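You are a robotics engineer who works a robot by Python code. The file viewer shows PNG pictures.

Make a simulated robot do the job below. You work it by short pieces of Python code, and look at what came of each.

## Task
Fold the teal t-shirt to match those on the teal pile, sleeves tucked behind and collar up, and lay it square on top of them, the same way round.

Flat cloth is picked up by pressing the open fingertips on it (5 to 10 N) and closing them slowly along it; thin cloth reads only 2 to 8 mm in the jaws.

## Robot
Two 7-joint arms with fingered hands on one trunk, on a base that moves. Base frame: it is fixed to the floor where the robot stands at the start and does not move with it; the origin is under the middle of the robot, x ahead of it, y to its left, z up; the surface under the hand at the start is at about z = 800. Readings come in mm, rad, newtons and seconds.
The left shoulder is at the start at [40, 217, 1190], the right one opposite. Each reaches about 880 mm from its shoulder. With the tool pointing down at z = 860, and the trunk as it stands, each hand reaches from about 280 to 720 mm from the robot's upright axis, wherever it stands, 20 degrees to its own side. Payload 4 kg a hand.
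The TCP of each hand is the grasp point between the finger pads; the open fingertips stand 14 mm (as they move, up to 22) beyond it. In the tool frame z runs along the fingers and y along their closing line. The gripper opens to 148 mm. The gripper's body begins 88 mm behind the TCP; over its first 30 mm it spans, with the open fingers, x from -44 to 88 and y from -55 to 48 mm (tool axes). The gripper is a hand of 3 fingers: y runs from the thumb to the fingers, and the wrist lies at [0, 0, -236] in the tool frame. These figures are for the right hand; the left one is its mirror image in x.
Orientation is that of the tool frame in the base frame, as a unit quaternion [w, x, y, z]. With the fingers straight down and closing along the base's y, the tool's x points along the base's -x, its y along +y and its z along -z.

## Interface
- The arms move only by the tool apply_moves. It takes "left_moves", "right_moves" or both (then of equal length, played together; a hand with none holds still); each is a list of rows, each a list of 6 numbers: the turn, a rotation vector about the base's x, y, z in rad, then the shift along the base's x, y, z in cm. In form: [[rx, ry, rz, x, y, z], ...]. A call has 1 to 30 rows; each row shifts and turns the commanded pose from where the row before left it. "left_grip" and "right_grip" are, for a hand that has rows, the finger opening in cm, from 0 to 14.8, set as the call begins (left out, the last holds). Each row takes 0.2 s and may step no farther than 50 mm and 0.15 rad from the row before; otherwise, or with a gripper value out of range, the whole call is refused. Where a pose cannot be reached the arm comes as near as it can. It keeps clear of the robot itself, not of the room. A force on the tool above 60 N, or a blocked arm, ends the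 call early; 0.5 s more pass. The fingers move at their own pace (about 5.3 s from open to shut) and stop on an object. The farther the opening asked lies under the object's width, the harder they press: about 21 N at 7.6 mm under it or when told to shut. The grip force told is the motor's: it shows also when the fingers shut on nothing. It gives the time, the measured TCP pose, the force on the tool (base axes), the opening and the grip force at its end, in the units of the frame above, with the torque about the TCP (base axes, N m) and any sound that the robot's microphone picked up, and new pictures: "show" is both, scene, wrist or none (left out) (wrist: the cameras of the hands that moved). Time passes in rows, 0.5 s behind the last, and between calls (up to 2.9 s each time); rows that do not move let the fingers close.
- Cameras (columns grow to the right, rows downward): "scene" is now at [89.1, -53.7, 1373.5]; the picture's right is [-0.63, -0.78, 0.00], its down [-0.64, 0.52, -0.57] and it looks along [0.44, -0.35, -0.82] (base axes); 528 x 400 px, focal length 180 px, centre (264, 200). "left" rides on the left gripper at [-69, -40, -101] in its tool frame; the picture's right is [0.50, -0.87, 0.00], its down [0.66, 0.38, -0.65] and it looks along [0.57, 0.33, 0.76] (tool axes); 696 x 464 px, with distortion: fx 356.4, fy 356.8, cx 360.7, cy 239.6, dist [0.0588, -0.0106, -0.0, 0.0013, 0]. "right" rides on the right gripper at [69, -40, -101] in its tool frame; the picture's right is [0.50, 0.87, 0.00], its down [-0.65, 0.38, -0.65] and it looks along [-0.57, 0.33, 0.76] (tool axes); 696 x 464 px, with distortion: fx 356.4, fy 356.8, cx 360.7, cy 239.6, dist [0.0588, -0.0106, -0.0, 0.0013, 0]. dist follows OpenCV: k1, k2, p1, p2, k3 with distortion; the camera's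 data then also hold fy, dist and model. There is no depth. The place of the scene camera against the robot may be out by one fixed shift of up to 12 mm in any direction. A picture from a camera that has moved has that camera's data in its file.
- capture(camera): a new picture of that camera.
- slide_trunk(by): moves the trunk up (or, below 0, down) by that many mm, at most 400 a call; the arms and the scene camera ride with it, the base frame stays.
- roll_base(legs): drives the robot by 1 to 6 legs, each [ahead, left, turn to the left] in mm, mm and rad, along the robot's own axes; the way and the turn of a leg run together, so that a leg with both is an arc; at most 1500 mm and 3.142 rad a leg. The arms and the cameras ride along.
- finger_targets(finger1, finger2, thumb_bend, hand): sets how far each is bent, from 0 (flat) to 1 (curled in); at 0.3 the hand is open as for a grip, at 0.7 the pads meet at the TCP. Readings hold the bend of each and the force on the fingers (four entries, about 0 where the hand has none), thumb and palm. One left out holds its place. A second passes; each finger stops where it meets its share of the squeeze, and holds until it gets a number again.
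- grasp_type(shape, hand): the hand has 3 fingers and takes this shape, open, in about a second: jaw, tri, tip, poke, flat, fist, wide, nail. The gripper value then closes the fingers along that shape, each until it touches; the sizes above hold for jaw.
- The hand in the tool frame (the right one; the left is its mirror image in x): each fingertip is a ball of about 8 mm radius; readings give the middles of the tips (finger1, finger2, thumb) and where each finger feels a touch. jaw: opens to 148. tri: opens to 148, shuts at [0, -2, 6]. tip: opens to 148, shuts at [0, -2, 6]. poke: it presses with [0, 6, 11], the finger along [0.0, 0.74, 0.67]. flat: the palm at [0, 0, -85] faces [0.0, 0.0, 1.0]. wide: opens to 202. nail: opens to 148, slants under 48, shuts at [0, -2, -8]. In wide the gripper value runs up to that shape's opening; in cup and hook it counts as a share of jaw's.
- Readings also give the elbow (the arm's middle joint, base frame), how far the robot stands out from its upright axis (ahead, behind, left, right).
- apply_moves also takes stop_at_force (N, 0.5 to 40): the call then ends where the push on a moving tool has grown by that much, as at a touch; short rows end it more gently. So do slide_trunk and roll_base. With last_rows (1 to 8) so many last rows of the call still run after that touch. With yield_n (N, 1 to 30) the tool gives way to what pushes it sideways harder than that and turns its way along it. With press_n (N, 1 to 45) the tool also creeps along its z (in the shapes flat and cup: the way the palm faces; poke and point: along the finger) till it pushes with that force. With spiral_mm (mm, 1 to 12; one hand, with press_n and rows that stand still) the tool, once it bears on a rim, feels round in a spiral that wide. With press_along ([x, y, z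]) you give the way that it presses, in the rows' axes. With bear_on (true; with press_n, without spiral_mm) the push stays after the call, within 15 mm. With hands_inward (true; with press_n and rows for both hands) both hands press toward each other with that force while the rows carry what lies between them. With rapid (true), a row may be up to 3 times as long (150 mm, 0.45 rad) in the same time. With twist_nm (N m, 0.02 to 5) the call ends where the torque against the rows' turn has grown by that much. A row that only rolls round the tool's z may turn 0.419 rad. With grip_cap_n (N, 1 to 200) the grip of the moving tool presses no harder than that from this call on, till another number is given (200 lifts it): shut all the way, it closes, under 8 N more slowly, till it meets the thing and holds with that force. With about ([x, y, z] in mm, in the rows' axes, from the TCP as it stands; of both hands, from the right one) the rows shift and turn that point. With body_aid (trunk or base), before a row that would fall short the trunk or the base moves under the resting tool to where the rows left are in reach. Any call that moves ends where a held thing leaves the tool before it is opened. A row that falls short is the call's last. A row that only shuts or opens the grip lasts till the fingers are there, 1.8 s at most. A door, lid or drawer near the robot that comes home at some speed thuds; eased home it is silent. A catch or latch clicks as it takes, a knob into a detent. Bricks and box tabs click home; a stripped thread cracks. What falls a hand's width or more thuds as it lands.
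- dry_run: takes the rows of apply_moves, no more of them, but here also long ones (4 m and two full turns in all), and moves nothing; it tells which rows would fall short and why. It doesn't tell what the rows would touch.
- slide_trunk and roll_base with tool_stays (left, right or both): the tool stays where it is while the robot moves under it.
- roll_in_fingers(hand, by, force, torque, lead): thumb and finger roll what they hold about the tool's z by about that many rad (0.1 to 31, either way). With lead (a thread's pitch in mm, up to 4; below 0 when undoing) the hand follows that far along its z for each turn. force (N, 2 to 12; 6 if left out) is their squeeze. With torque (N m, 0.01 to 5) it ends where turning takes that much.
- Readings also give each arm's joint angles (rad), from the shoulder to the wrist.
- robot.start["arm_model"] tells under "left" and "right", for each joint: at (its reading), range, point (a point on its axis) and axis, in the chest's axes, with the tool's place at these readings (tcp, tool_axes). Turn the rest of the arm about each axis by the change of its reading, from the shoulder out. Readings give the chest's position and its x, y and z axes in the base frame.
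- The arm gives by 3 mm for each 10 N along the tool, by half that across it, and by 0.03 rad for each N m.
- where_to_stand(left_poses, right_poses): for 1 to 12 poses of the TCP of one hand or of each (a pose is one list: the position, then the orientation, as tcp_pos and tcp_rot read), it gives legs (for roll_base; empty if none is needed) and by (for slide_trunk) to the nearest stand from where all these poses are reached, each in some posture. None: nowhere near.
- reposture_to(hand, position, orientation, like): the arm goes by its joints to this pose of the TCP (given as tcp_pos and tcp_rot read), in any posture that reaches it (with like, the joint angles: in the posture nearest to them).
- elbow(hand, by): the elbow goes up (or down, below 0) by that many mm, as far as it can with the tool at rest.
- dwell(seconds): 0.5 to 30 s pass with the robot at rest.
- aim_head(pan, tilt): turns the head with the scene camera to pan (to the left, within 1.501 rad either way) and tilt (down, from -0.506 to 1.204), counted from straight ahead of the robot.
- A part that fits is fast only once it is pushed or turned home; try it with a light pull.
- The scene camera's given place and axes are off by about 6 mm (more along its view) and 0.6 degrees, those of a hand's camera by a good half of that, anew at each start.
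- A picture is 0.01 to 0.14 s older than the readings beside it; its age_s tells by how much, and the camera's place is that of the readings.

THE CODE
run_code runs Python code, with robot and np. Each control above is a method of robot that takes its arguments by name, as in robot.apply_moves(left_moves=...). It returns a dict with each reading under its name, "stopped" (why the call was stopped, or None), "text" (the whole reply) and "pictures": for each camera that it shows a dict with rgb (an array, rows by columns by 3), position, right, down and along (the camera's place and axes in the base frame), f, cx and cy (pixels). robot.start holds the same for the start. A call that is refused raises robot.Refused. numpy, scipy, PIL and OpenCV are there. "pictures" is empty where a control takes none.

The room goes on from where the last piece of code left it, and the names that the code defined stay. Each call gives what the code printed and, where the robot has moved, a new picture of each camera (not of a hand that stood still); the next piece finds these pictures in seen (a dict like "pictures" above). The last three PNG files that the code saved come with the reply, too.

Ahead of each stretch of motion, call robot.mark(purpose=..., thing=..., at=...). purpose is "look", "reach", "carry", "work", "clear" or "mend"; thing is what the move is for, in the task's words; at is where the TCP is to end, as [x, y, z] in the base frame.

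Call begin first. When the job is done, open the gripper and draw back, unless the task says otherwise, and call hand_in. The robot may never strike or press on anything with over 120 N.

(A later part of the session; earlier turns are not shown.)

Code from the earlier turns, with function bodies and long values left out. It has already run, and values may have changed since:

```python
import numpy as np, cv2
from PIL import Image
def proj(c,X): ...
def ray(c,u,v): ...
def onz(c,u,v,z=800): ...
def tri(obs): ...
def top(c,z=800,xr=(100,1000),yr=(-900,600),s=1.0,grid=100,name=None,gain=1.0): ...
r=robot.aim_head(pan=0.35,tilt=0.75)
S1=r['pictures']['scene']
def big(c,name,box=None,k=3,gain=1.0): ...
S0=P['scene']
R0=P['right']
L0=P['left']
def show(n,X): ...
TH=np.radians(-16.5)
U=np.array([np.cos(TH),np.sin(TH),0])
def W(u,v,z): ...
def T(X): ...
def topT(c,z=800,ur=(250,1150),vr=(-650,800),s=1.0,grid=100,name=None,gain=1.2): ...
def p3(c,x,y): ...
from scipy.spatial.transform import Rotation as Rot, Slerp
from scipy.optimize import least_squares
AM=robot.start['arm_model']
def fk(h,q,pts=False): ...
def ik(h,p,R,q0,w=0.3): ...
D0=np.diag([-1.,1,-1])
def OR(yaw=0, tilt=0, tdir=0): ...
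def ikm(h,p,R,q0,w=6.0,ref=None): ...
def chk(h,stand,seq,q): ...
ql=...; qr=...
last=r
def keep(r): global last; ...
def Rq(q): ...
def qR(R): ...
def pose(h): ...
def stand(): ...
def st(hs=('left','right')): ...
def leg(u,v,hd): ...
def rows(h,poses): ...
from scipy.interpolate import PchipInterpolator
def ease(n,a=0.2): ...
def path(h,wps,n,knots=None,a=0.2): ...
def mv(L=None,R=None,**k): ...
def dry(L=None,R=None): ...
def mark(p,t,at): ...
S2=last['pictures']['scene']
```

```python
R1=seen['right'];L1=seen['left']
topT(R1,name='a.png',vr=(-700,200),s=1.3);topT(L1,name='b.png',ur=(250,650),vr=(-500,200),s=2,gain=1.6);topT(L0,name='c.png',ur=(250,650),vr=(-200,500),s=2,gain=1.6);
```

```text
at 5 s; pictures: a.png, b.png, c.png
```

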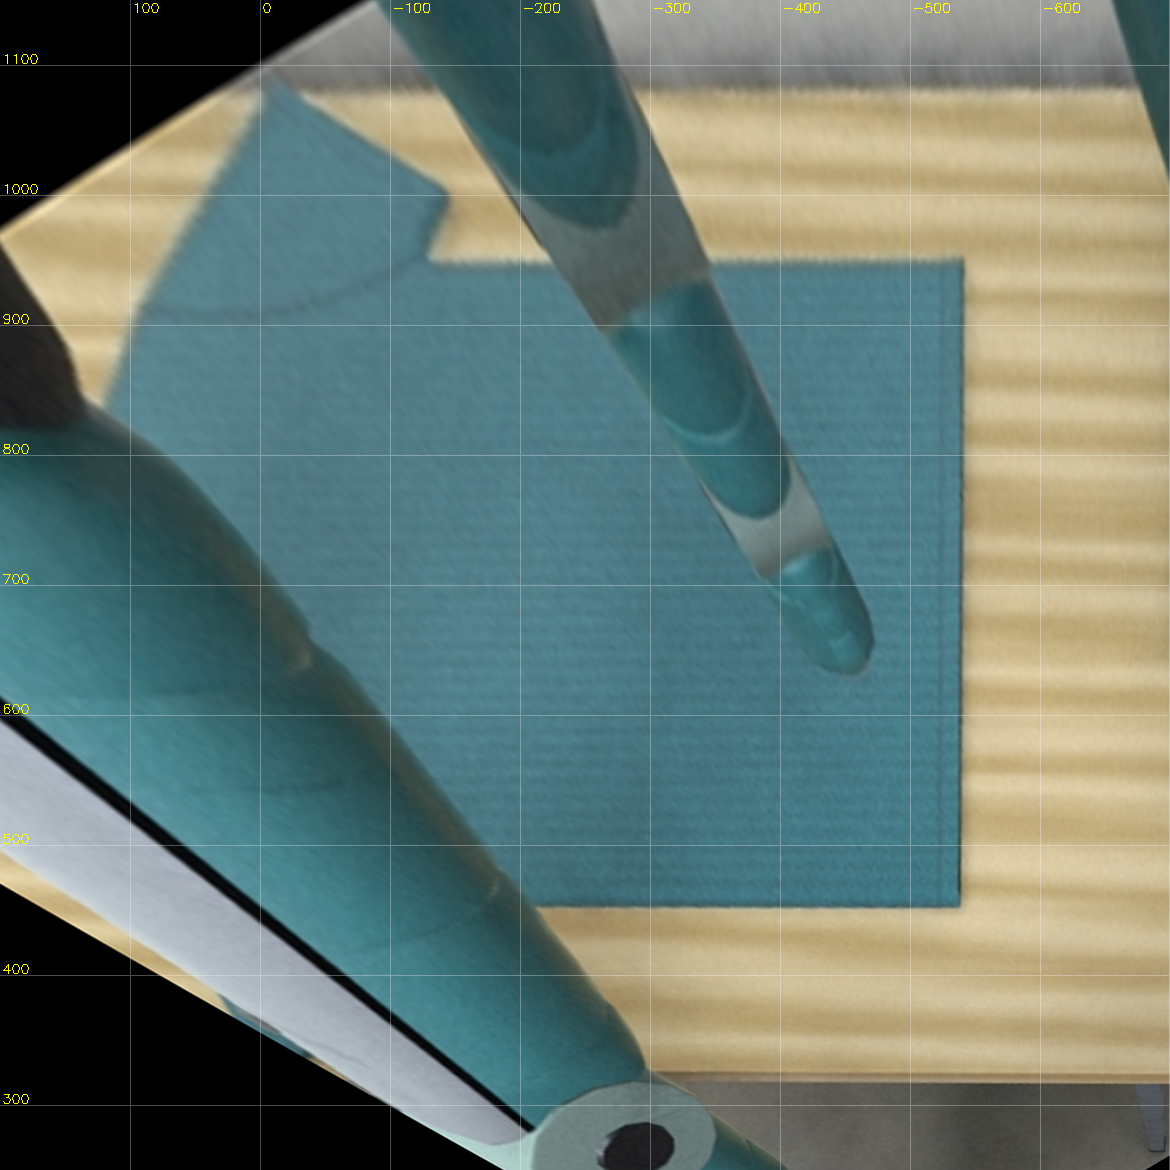

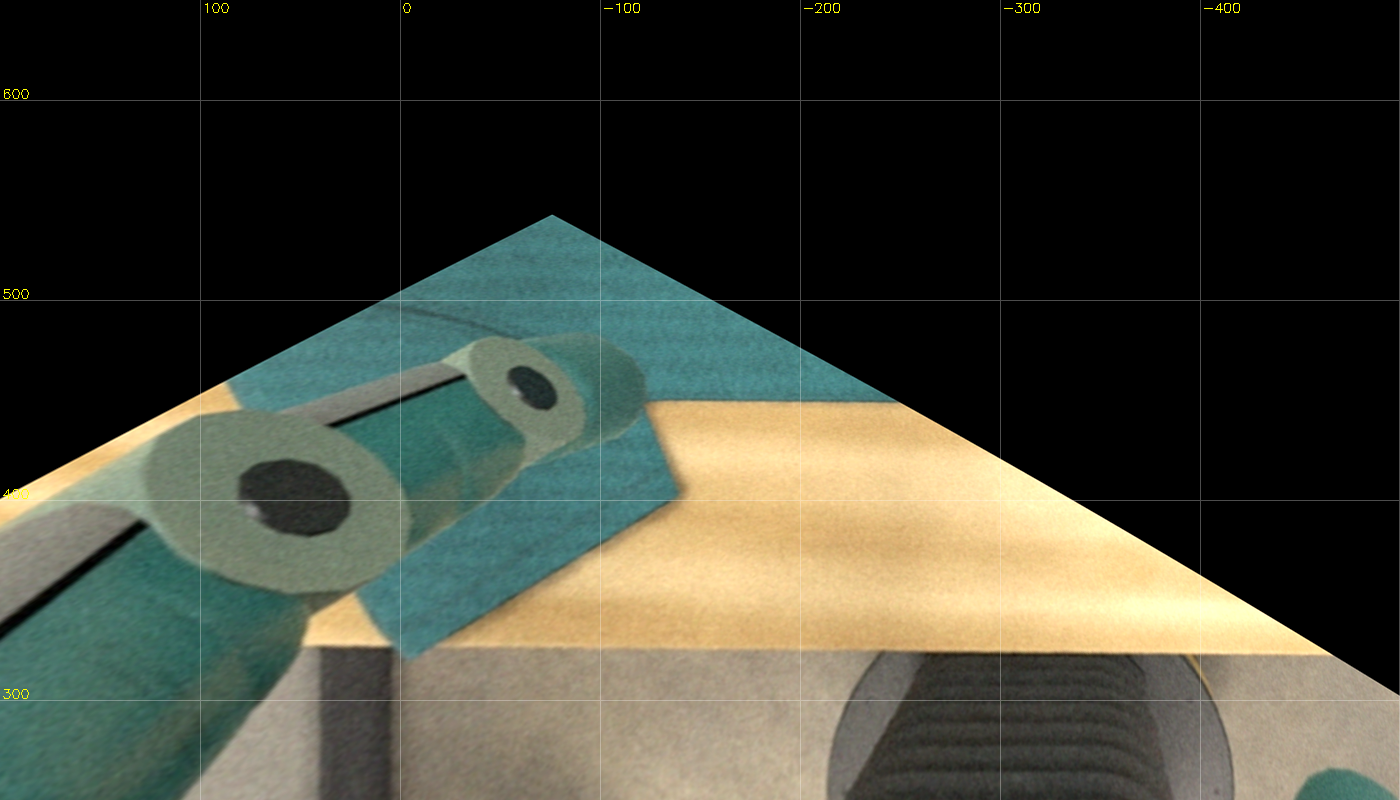

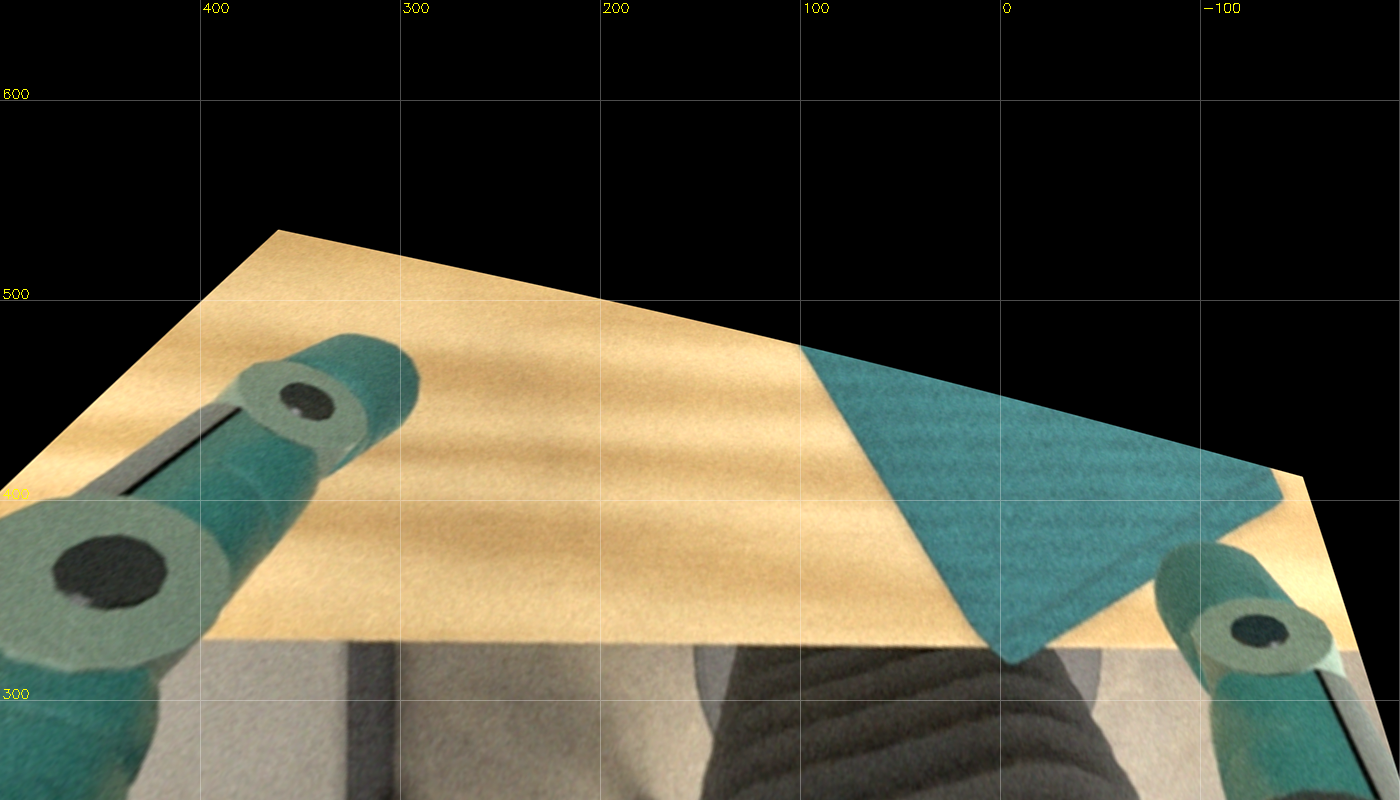

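```python
mark('reach','teal t-shirt, near hem corner',(488,-497,960))
keep(robot.reposture_to(hand='right',position=[float(x) for x in W(488,-497,960)],orientation=qR(OR()),like=[1.75,0.62,-1.78,1.47,-2.,1.75,1.89]));st()
if last['stopped'] is None and np.linalg.norm(pose('right')[0]-[488,-497,960])<15:
    mark('reach','teal t-shirt, near sleeve and hem corner',(372,-22,836))
    mv(L=path('left',[((374,-70,920),OR()),((372,-22,836),OR())],17),R=path('right',[((488,-497,836),OR())],17),left_grip=5.0,right_grip=5.0);st()
```

```text
t 10.9 stopped None stand [-7.3000e+01 -2.7350e+02  3.0000e-01  1.1887e+03]
left [ 380.  -299.3 1033.6] F [0.0, -0.2, -0.3] gap 147.8 grip 0.1 q [ 1.71  0.17 -1.49  1.67 -2.1   2.04 -0.74] elb [ 328.  -24. 1244.]
   tips [[-71.1, 41.7, 5.6], [69.9, 41.5, 6.0], [-0.3, -81.6, 5.5]] ff [0.0, 0.0, 0.1, 0.0, 0.0, 0.0]
right [ 488.3 -497.   959.9] F [-0.3, 0.3, 0.2] gap 147.8 grip 0.2 q [ 1.71  0.64 -1.78  1.51 -2.    1.76  1.88] elb [ 278. -684. 1227.]
   tips [[71.7, 40.4, 5.6], [-70.9, 41.2, 6.3], [-0.1, -81.7, 6.6]] ff [0.1, 0.0, 0.0, 0.0, 0.1, 0.0]
t 15.5 stopped None stand [-7.3000e+01 -2.7350e+02  3.0000e-01  1.1881e+03]
left [370.8 -21.5 837.4] F [0.3, 0.0, -0.2] gap 49.9 grip 0.1 q [ 1.37  0.88 -1.67  1.95 -2.29  1.65 -0.98] elb [ 215.  207. 1134.]
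   tips [[-28.1, 16.7, 5.9], [27.9, 16.6, 5.9], [-0.6, -33.7, 6.3]] ff [0.1, 0.0, 0.0, 0.0, 0.0, 0.0]
right [ 487.7 -497.3  835.8] F [0.3, 0.1, 0.4] gap 48.8 grip 0.2 q [ 1.47  0.62 -1.77  1.44 -2.08  1.55  1.96] elb [ 283. -677. 1151.]
   tips [[28.3, 16.4, 5.5], [-27.8, 15.1, 5.4], [0.8, -32.8, 7.0]] ff [0.0, 0.1, 0.0, 0.0, 0.0, 0.1]
at 16 s; pictures: scene, right, left
```

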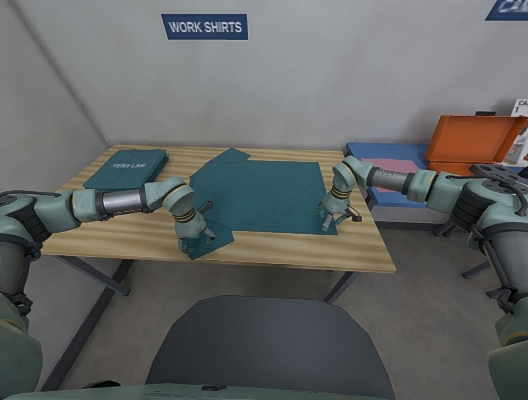

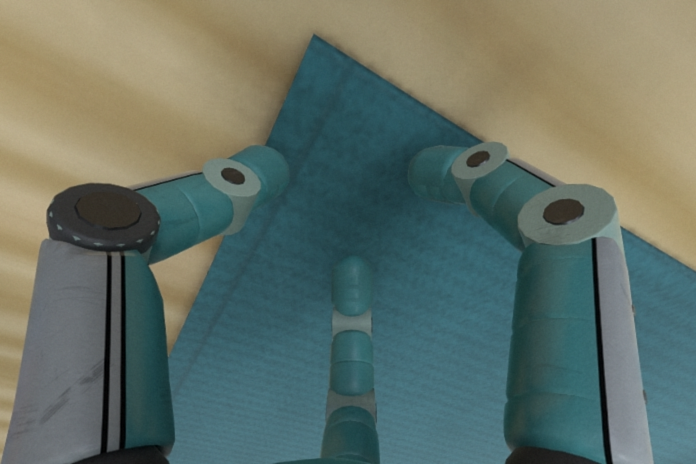

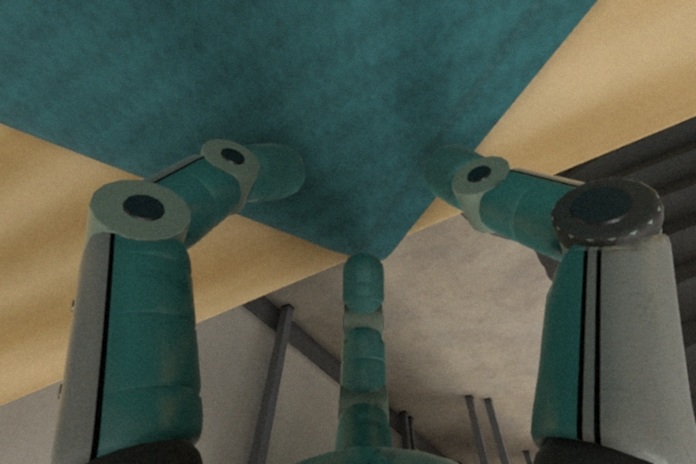

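```python
def tipsW(h): return np.array(last[h+'_tcp_pos'])+np.array(last[h+'_fingertips'])@Rq(last[h+'_tcp_rot']).T
def loc(h,c=None,z=802,half=110,s=3,gain=1.4):
    c=c or seen[h];p=pose(h)[0];ur=(p[0]-half,p[0]+half);vr=(p[1]-half,p[1]+half)
    o=topT(c,z=z,ur=ur,vr=vr,s=s,grid=50,gain=gain)
    for X in tipsW(h):
        t=T(X);cv2.circle(o,(int((vr[1]-t[1])*s),int((ur[1]-t[0])*s)),8*s,(255,0,0),1)
    return o[:2*half*s-1,:2*half*s-1]
R2=seen['right'];L2=seen['left'];S3=seen['scene']
Image.fromarray(np.hstack([loc('left'),loc('right')])).save('a.png')
```

```text
at 16 s; pictures: a.png
```

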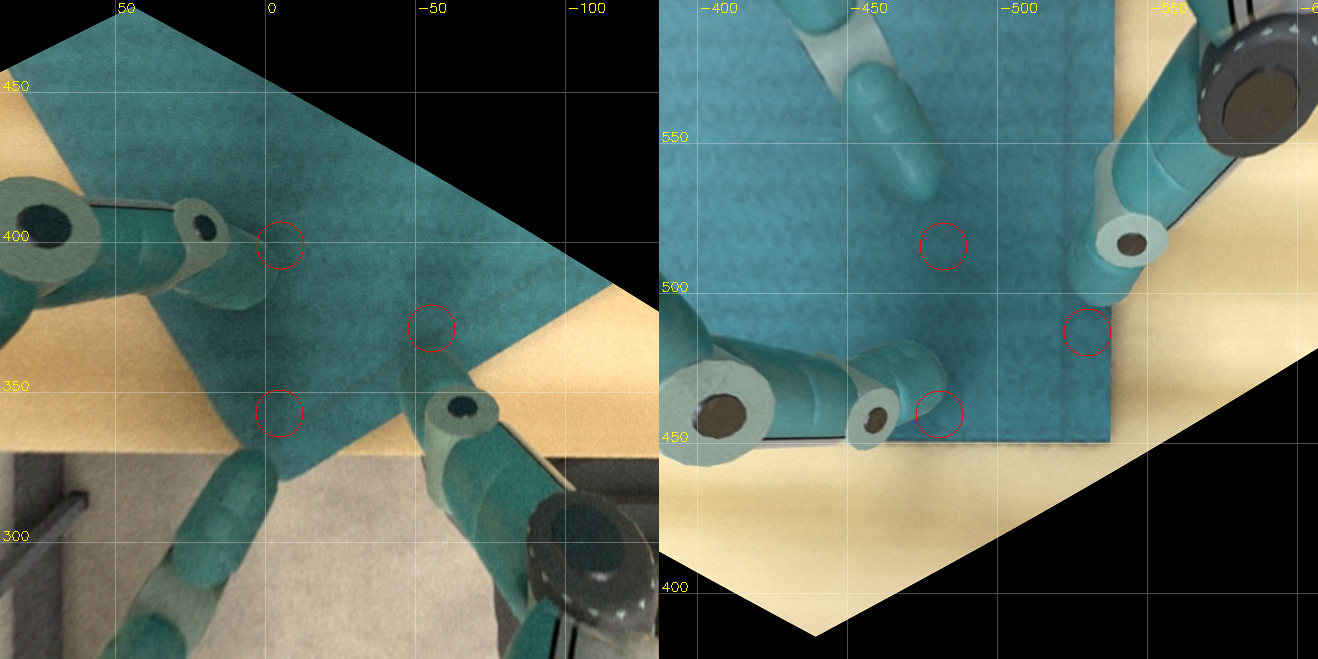

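```python
mark('reach','teal t-shirt, near sleeve and hem corner',(372,-22,815))
def line(h,p,n,hold=0,R=None):
    x=path(h,[(p,R)],n,a=0.01);return x+[x[-1]]*hold
mv(L=line('left',(372,-22,823),3,6),R=line('right',(487,-497,823),3,6),press_n=7);st();print(last['text'])
```

```text
t 17.8 stopped None stand [-7.3000e+01 -2.7350e+02  3.0000e-01  1.1882e+03]
left [372.  -22.4 816.7] F [-0.4, 0.3, 8.5] gap 49.3 grip 0.1 q [ 1.32  0.87 -1.68  1.92 -2.31  1.61 -0.97] elb [ 216.  203. 1122.]
   tips [[-28.1, 16.7, 5.9], [27.9, 16.6, 5.9], [-0.6, -33.7, 6.3]] ff [0.0, 0.1, 0.0, 0.0, 0.1, 0.0]
right [ 487.7 -496.8  815.5] F [-0.3, -0.2, 7.6] gap 49.4 grip 0.1 q [ 1.43  0.61 -1.77  1.41 -2.09  1.51  1.96] elb [ 284. -672. 1137.]
   tips [[28.3, 16.4, 5.5], [-27.8, 15.1, 5.4], [0.1, -32.4, 5.4]] ff [0.0, 0.0, 0.0, 0.0, 0.1, 0.0]
time_s: 17.8
left_tcp_pos: [350.3, -127.1, 816.7]
left_tcp_rot: [0.002, 0.145, 0.989, -0.001]
left_contact_force: [-0.4, 0.3, 8.5]
left_mean force: [-0.4, 0.51, 7.96]
left_wrist_torque: [0.12, -0.02, 0.02]
left_finger_gap: 49.3
left_gripper_force: 0.1
left_shape: jaw
left_bend: [0.57, 0.57, 0.57]
left_finger forces: [0.0, 0.1, 0.0, 0.0, 0.1, 0.0]
left_fingertips: [[-28.1, 16.7, 5.9], [27.9, 16.6, 5.9], [-0.6, -33.7, 6.3]]
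left_joint angles: [1.323, 0.866, -1.677, 1.92, -2.313, 1.609, -0.967]
left_elbow: [265.0, 133.0, 1122.0]
right_tcp_pos: [326.5, -614.9, 815.5]
right_tcp_rot: [0.001, 0.143, 0.99, -0.002]
right_contact_force: [-0.3, -0.2, 7.6]
right_mean force: [-0.13, -0.4, 6.69]
right_wrist_torque: [-0.04, 0.01, 0.04]
right_finger_gap: 49.4
right_gripper_force: 0.1
right_shape: jaw
right_bend: [0.57, 0.57, 0.57]
right_finger forces: [0.0, 0.0, 0.0, 0.0, 0.1, 0.0]
right_fingertips: [[28.3, 16.4, 5.5], [-27.8, 15.1, 5.4], [0.1, -32.4, 5.4]]
right_joint angles: [1.426, 0.606, -1.772, 1.408, -2.094, 1.511, 1.963]
right_elbow: [81.0, -725.0, 1137.0]
left joints allow a turn about the tool's z of: [2.269, -4.363]
right joints allow a turn about the tool's z of: [1.396, -5.061]
trunk travel left (down, up): [-360.0, 145.0]
robot x, y, heading: [-147.7, -241.5, -0.283]
stands out: [620.0, 280.0, 540.0, 470.0]
chest position: [-143.0, -243.4, 1188.2]
chest axes: [[0.9604, -0.2788, -0.003], [0.2788, 0.9604, -0.0002], [0.003, -0.0006, 1.0]]
head pan, tilt: [0.052, 0.799]
at 18 s; pictures: scene, right, left
```

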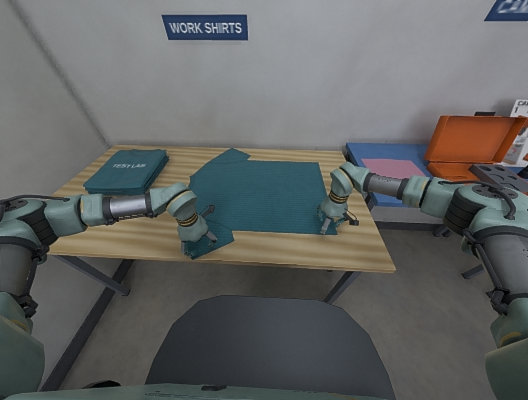

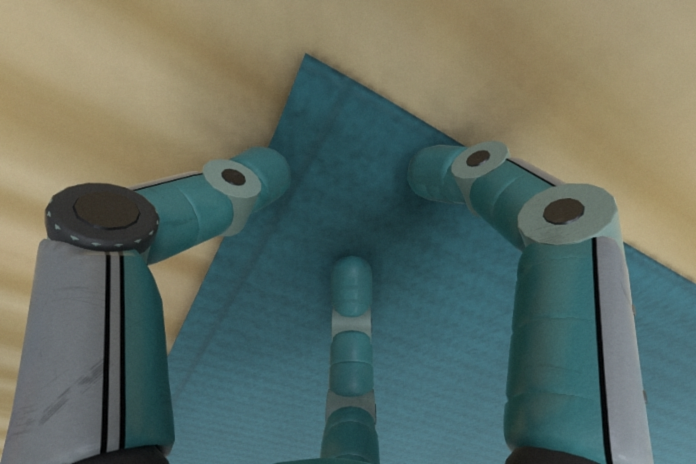

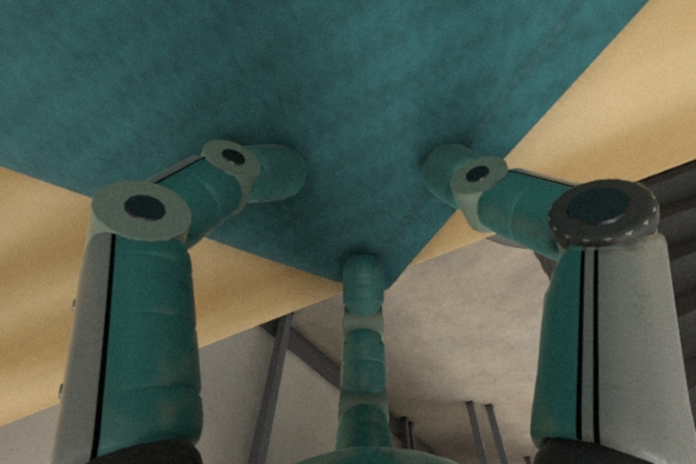

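```python
ZR=[0.]*6
mark('work','teal t-shirt, pinch near sleeve and hem corner',(372,-22,816))
keep(robot.apply_moves(left_moves=[ZR]*12,right_moves=[ZR]*12,left_grip=0,right_grip=0,press_n=7));st()
```

```text
t 22.8 stopped None stand [-7.3000e+01 -2.7350e+02  3.0000e-01  1.1882e+03]
left [372.3 -23.9 817.7] F [-1.0, -1.0, 7.4] gap 0.0 grip 21.1 q [ 1.32  0.86 -1.68  1.92 -2.31  1.61 -0.97] elb [ 218.  202. 1123.]
   tips [[-8.9, 4.9, 5.7], [8.9, 5.1, 6.8], [0.2, -7.1, 7.9]] ff [0.0, 0.0, 0.0, 0.0, 0.1, 0.0]
right [ 487.8 -496.5  816.5] F [0.3, -0.3, 6.9] gap 0.6 grip 20.9 q [ 1.43  0.61 -1.77  1.42 -2.09  1.51  1.97] elb [ 283. -673. 1137.]
   tips [[7.0, 6.0, 6.9], [-8.9, 6.2, 6.0], [-0.2, -9.5, 6.0]] ff [0.0, 0.0, 0.1, 0.1, 0.0, 0.0]
at 23 s; pictures: scene, right, left
```

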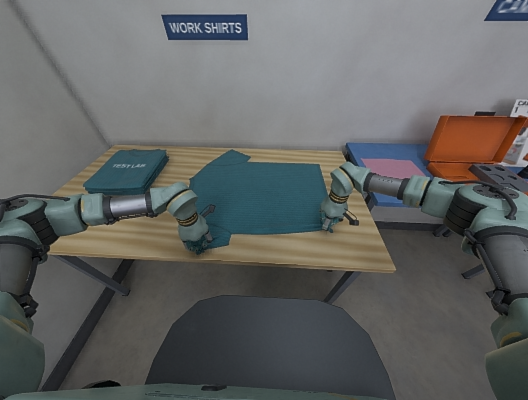

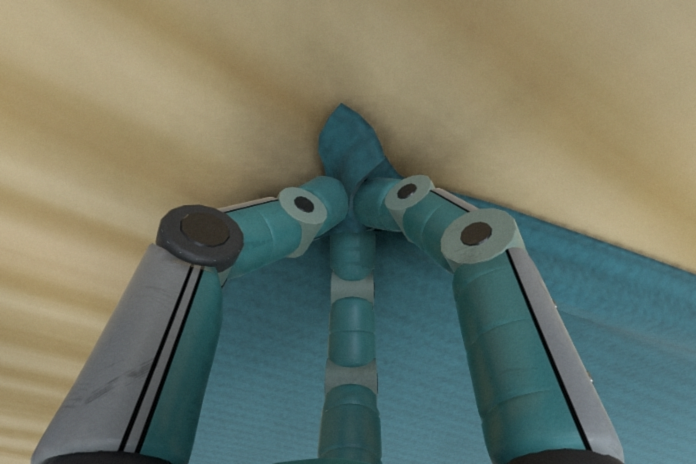

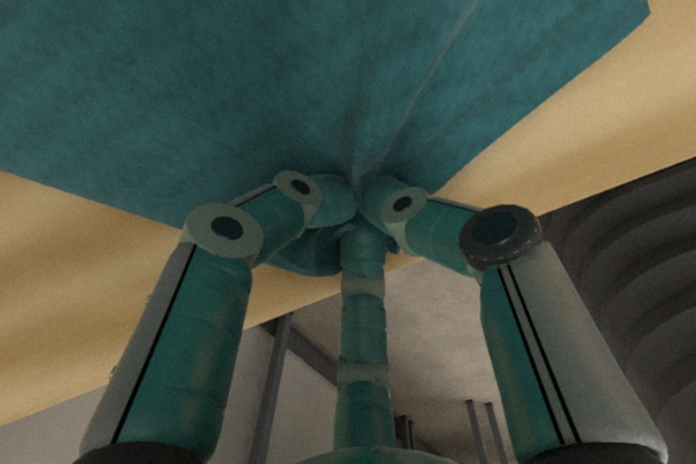

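```python
S4=seen['scene']
OB=[]
def add(k,c,z,**pts):
    for n,(u,v) in pts.items(): OB.append((k,c,n,proj(c,W(u,v,z))))
add('scene',S0,800,hemN=(446,-523),apN=(443,-114),slN=(400,-133),cN=(614,170),cF=(765,170),apF=(929,-114),slF=(984,-133),tF=(1066,-4))
add('scene',S1,800,apN=(447,-115),slN=(402,-135),tN=(318,-3),apF=(934,-115),slF=(989,-134))
add('scene',S2,800,hemN=(444,-528),hemF=(929,-527),apN=(443,-119),slN=(398,-137),tN=(314,-5),cN=(614,164),cF=(763,162),apF=(931,-117),slF=(979,-135),tF=(1064,-8))
add('right',R0,800,apN=(455,-123),slN=(408,-141),cN=(629,164),cF=(781,164),apF=(954,-125),slF=(1004,-144),tF=(1092,-11))
add('right',R1,800,hemN=(452.3,-538.5),hemF=(949.2,-541.5),apF=(948.5,-128.5),slF=(1000.8,-147))
add('left',L1,800,slN=(403,-141),tN=(320,-5));add('left',L0,800,slN=(401,-142),tN=(318,-6))
add('right',R2,802,hemN=(450.7,-537.6));add('left',L2,802,tN=(320.5,-6.5))
OB.append(('right',seen['right'],None,None));OB.pop()
def fixc(c,x):
    c=dict(c);M=np.stack([c['right'],c['down'],c['along']],1);sh=np.zeros(3)
    if len(x)>6:
        rr=c['right'].copy();sh=np.array([0,0,x[6]])
    c['position']=c['position']+M@x[:3]+sh;M=M@Rot.from_rotvec(np.radians(x[3:6])).as_matrix()
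    c['right'],c['down'],c['along']=M.T;return c
names=sorted({o[2] for o in OB})
def unpack(x): return dict(scene=x[:7],left=x[7:13],right=x[13:19]),{n:np.r_[x[19+2*i:21+2*i],802] for i,n in enumerate(names)}
def f(x):
    cal,pt=unpack(x);e=[(proj(fixc(c,cal[k]),W(*pt[n]))-uv)/(0.5 if k=='scene' else 0.8) for k,c,n,uv in OB]
    return np.r_[np.concatenate(e),x[:19]/np.array([6,6,8,.4,.4,.4,6]+[2,2,3,.25,.25,.25]*2)]
x0=np.r_[np.zeros(19),np.concatenate([T(onz(*[(c,*uv) for k,c,m,uv in OB if m==n][0]))[:2] for n in names])]
s=least_squares(f,x0);CAL,PT=unpack(s.x);print(np.sqrt(np.mean(s.fun**2)))
for k in CAL:print(k,np.round(CAL[k],2))
for n in PT:print(n,np.round(PT[n],1))
def cam(k,c=None): return fixc(c or seen[k],CAL[k])
topT(cam('scene'),z=802,name='a.png')
a=topT(cam('scene',S1),z=846,ur=(550,1000),vr=(280,680),s=1.6,grid=50);b=topT(cam('scene',S3),z=846,ur=(550,1000),vr=(280,680),s=1.6,grid=50);c=topT(cam('right',R0),z=846,ur=(550,1000),vr=(280,680),s=1.6,grid=50)
Image.fromarray(np.hstack([a,b,c])).save('b.png')
```

```text
0.4314511640607681
scene [ 2.27 -4.81 -6.54  0.17  0.23  0.34  1.15]
left [-1.55  0.33 -1.73  0.09  0.1  -0.25]
right [ 1.75 -0.31 -1.88 -0.02  0.24  0.14]
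apF [ 946.4 -124.3  802. ]
apN [ 451.  -121.1  802. ]
cF [777.4 164.8 802. ]
cN [625.4 165.9 802. ]
hemF [ 942.7 -539.2  802. ]
hemN [ 448.6 -536.2  802. ]
slF [ 997.8 -143.1  802. ]
slN [ 404.4 -140.   802. ]
tF [1083.8  -11.8  802. ]
tN [320.9  -5.4 802. ]
at 23 s; pictures: a.png, b.png
```

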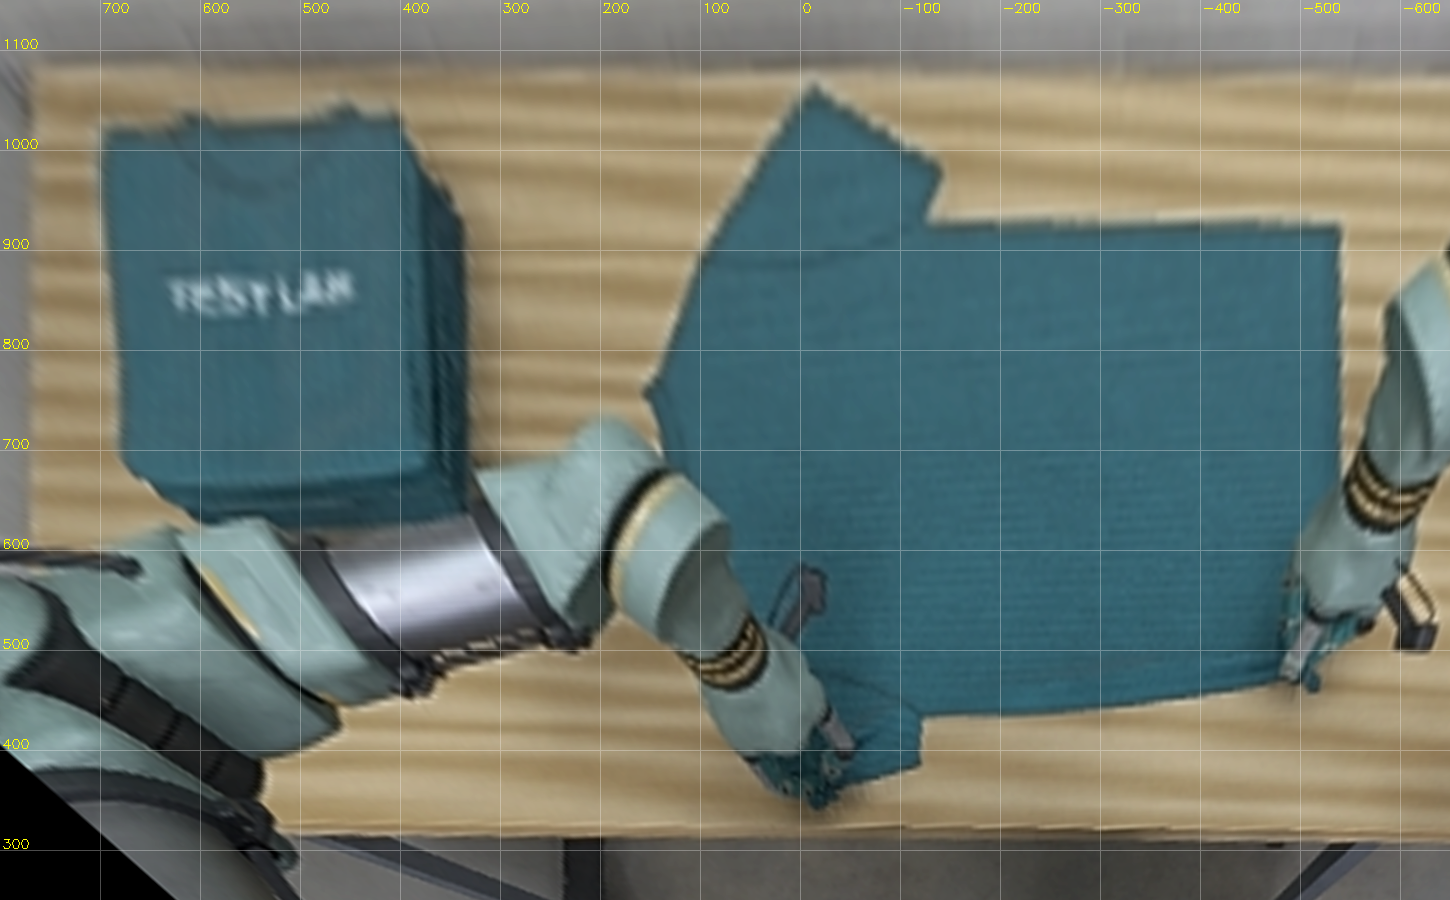

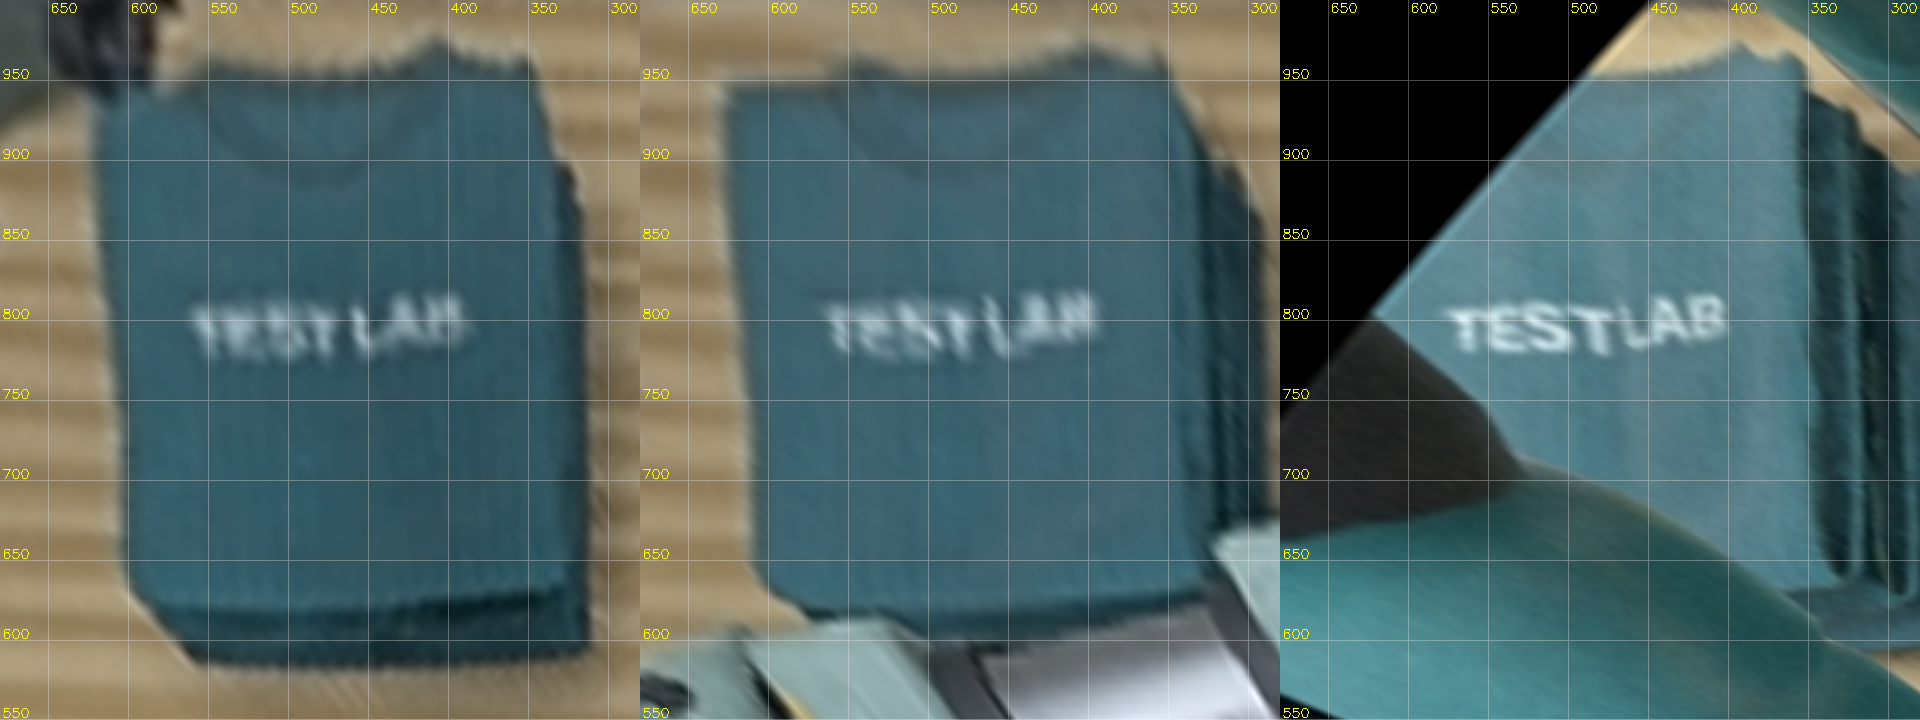

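```python
Lp=path('left',[((350,-23,838),OR()),((172,-23,845),OR(0,12,180))],14)
Rp=path('right',[((466,-497,838),OR()),((288,-497,845),OR())],14)
dry(Lp,Rp)
```

```text
every row is in reach
left fingertips at the last pose, as now bent (base frame): [[167.0, -65.0, 834.0], [150.0, -61.0, 836.0], [155.0, -75.0, 834.0]]
right fingertips at the last pose, as now bent (base frame): [[129.0, -551.0, 834.0], [145.0, -555.0, 835.0], [132.0, -567.0, 835.0]]
at 23 s; pictures: scene
```

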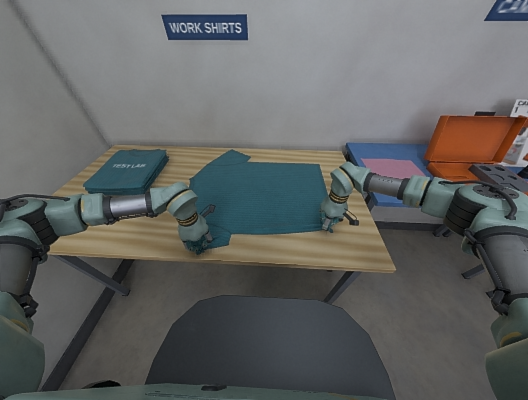

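```python
mark('work','teal t-shirt, draw it nearer',(172,-23,845))
mv(Lp,Rp);st()
def look(name='a.png',z=802,ur=(150,1100),vr=(-650,400),s=1.2,grid=100,big_=True):
    c=robot.capture(camera='scene')['pictures']['scene'];topT(cam('scene',c),z=z,ur=ur,vr=vr,s=s,grid=grid,name=name,gain=1.4)
    if big_: big(c,'s.png',k=3,gain=1.3)
    return c
S5=look()
```

```text
t 26.1 stopped None stand [-7.3000e+01 -2.7350e+02  3.0000e-01  1.1886e+03]
left [171.9 -21.2 841.5] F [1.6, -1.1, -1.0] gap 0.0 grip 21.5 q [ 1.26  1.05 -1.73  2.48 -2.35  1.77 -0.68] elb [ 161.  246. 1123.]
   tips [[-8.3, 7.0, 5.5], [8.9, 5.1, 6.8], [0.2, -7.1, 7.9]] ff [0.1, 0.1, 0.0, 0.1, 0.0, 0.1]
right [ 287.8 -497.2  841.2] F [0.2, 0.8, 0.0] gap 0.5 grip 20.7 q [ 1.43  0.91 -1.82  2.27 -2.36  1.62  2.5 ] elb [ 215. -759. 1147.]
   tips [[7.0, 6.0, 6.9], [-8.9, 6.2, 6.0], [-0.2, -9.5, 6.0]] ff [0.0, 0.0, 0.1, 0.0, 0.0, 0.0]
at 26 s; pictures: scene, right, left, a.png, s.png
```

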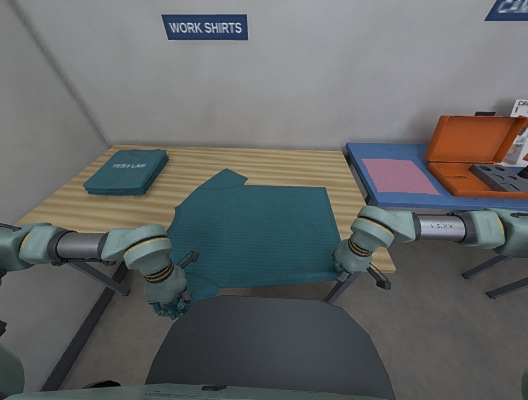

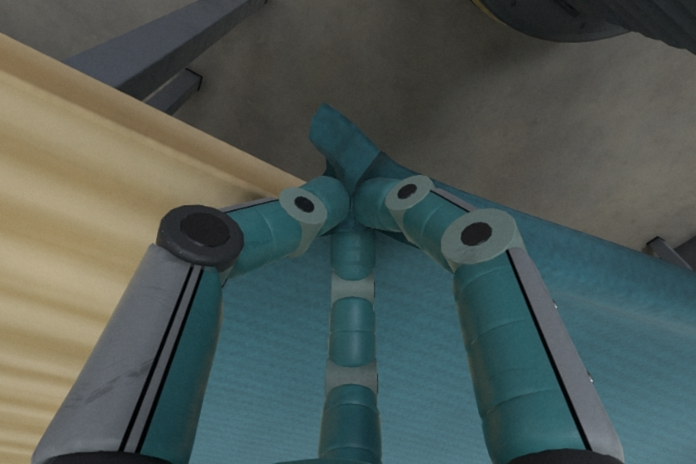

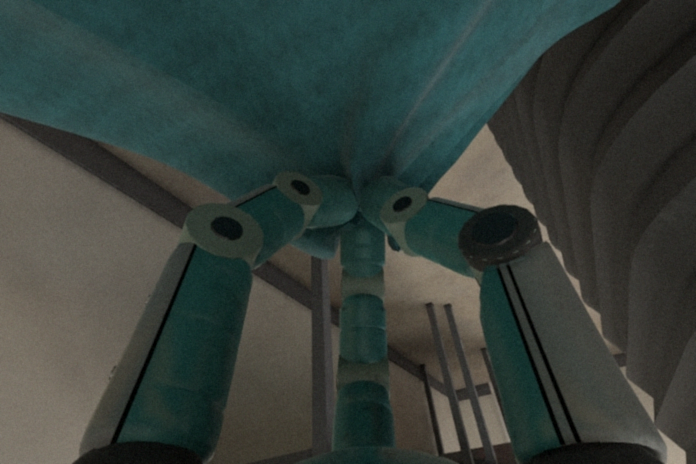

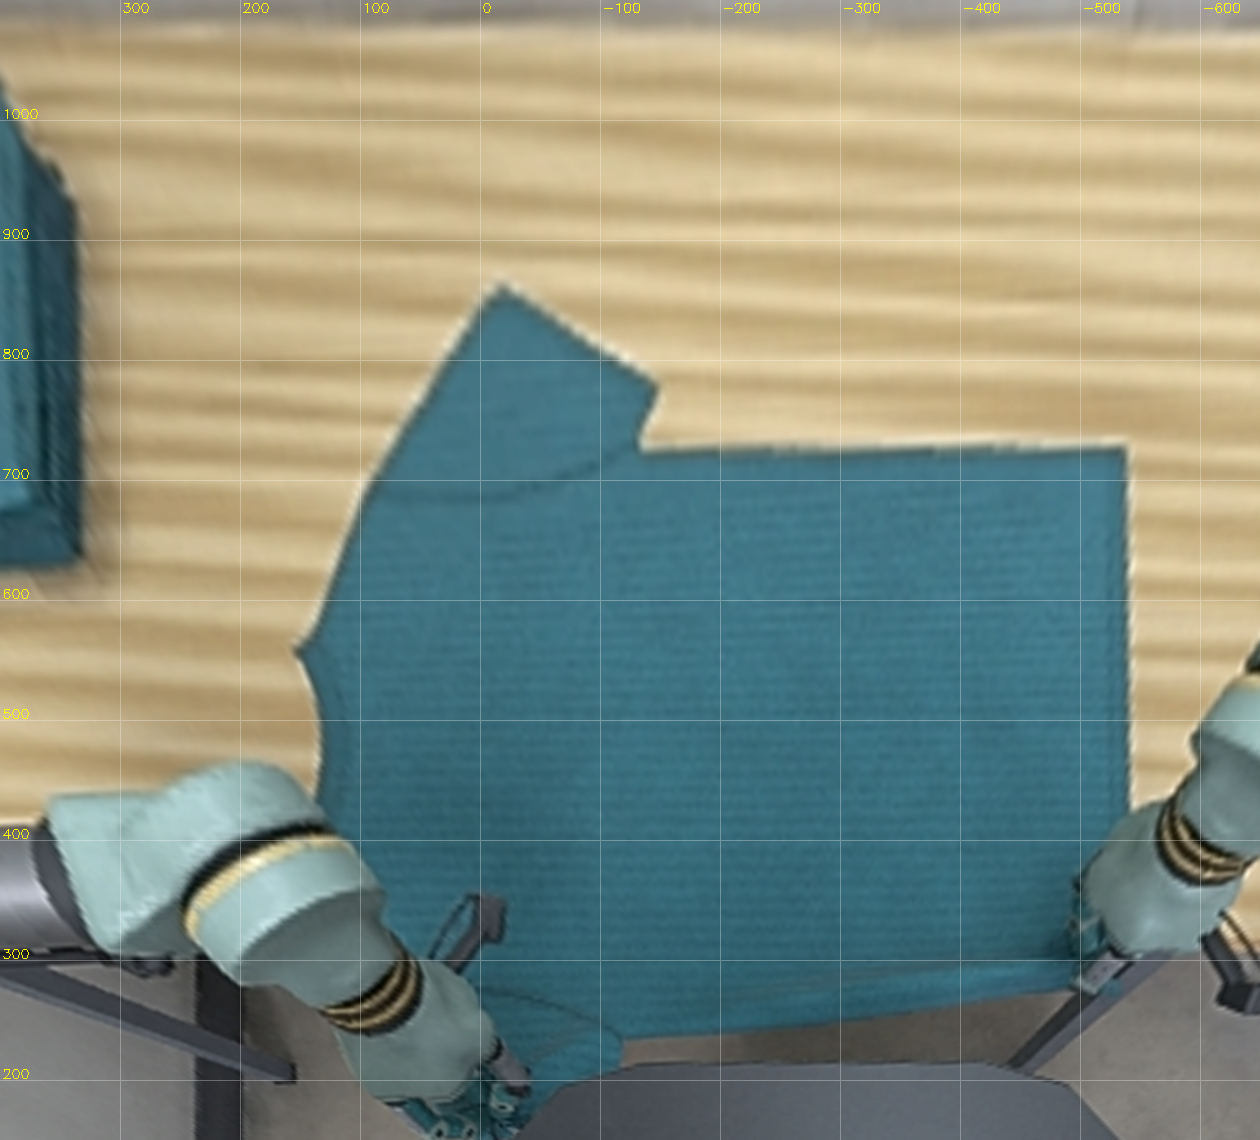

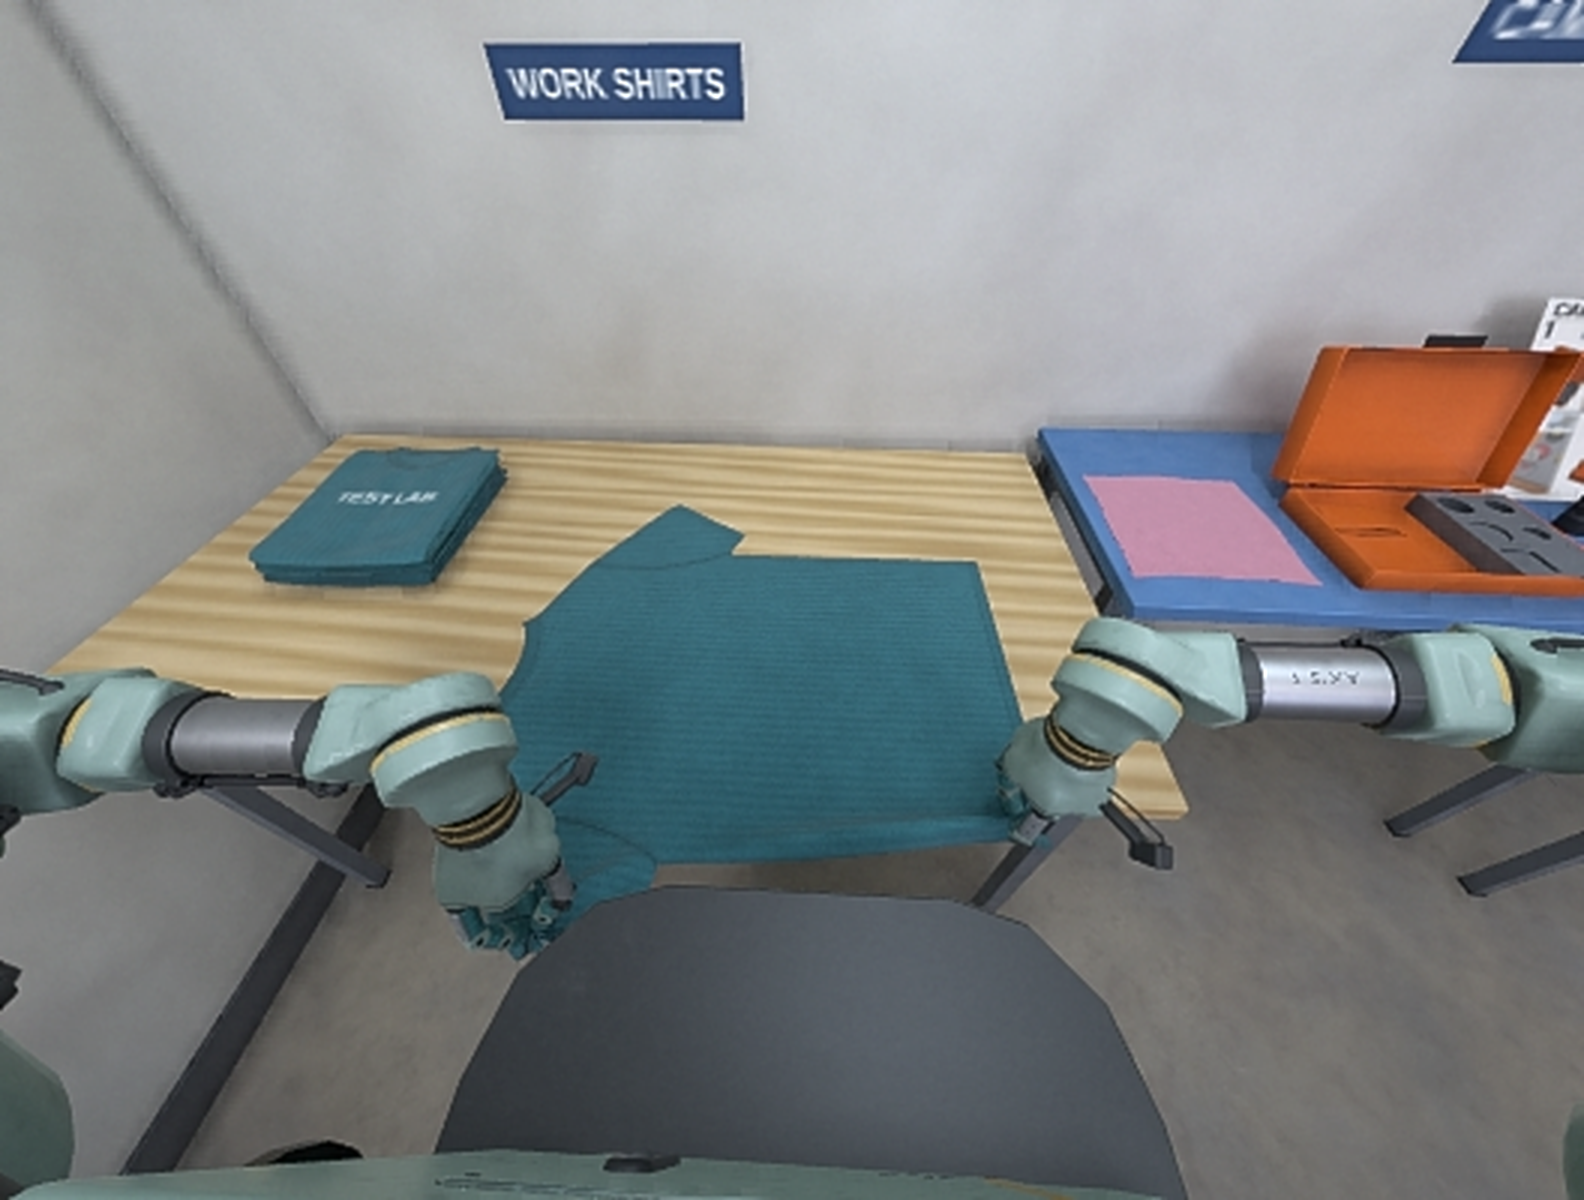

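```python
def arc(h,uc,r0,r1,hz,v1,R1,n,a0,a1,sg=1,z0=803,a=0.2):
    p,R=pose(h);out=[];sl=Slerp([0,1],Rot.from_matrix([R,R1]))
    for s in ease(n,a):
        s=min(s,1);an=np.radians(a0+(a1-a0)*s);r=r0+(r1-r0)*s
        out.append((np.array([uc-sg*r*np.cos(an),p[1]+(v1-p[1])*s,z0+hz*r*np.sin(an)]),sl(s).as_matrix()))
    return out
Lp=path('left',[((215,-22,905),OR(0,12,180)),((285,-22,955),None),((350,-22,965),None),((420,-22,938),None),((472,-22,880),None),((492,-22,840),OR(0,14,180))],20,knots=[0,1,2,2.8,3.7,4.6,5.2])
Rp=path('right',[((305,-497,858),OR(0,6,180)),((328,-497,870),OR(0,14,180)),((350,-497,871),OR(0,21,180)),((370,-497,862),OR(0,28,180)),((383,-497,847),OR(0,33,180)),((388,-497,836),OR(0,35,180))],20,knots=[0,1,2,2.8,3.7,4.6,5.2])
dry(Lp,Rp)
```

```text
every row is in reach
left fingertips at the last pose, as now bent (base frame): [[473.0, -155.0, 832.0], [456.0, -153.0, 835.0], [461.0, -167.0, 833.0]]
right fingertips at the last pose, as now bent (base frame): [[223.0, -579.0, 834.0], [236.0, -582.0, 826.0], [225.0, -594.0, 831.0]]
at 26 s; pictures: scene
```

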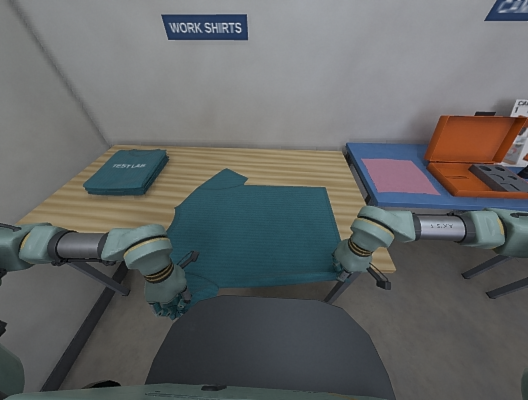

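```python
mark('work','teal t-shirt, fold near side and sleeve',(492,-22,840))
mv(Lp,Rp);st()
S6=look(ur=(250,900),s=1.4)
```

```text
t 30.7 stopped None stand [-7.3000e+01 -2.7350e+02  3.0000e-01  1.1886e+03]
left [491.8 -21.7 839.7] F [0.0, -0.3, -0.2] gap 0.0 grip 20.3 q [ 1.44  0.5  -1.74  1.05 -2.01  1.84 -1.62] elb [ 298.   93. 1142.]
   tips [[-8.3, 7.0, 5.5], [8.9, 5.1, 6.8], [0.2, -7.1, 7.9]] ff [0.1, 0.1, 0.0, 0.0, 0.0, 0.0]
right [ 388.4 -497.4  835.9] F [-0.2, -0.7, 1.2] gap 0.6 grip 21.9 q [ 1.47  0.49 -1.94  1.18 -1.79  2.    1.53] elb [ 302. -637. 1144.]
   tips [[7.0, 6.0, 6.9], [-7.7, 5.7, 6.5], [-0.2, -9.5, 6.0]] ff [0.0, 0.0, 0.0, 0.1, 0.0, 0.0]
at 31 s; pictures: scene, right, left, a.png, s.png
```

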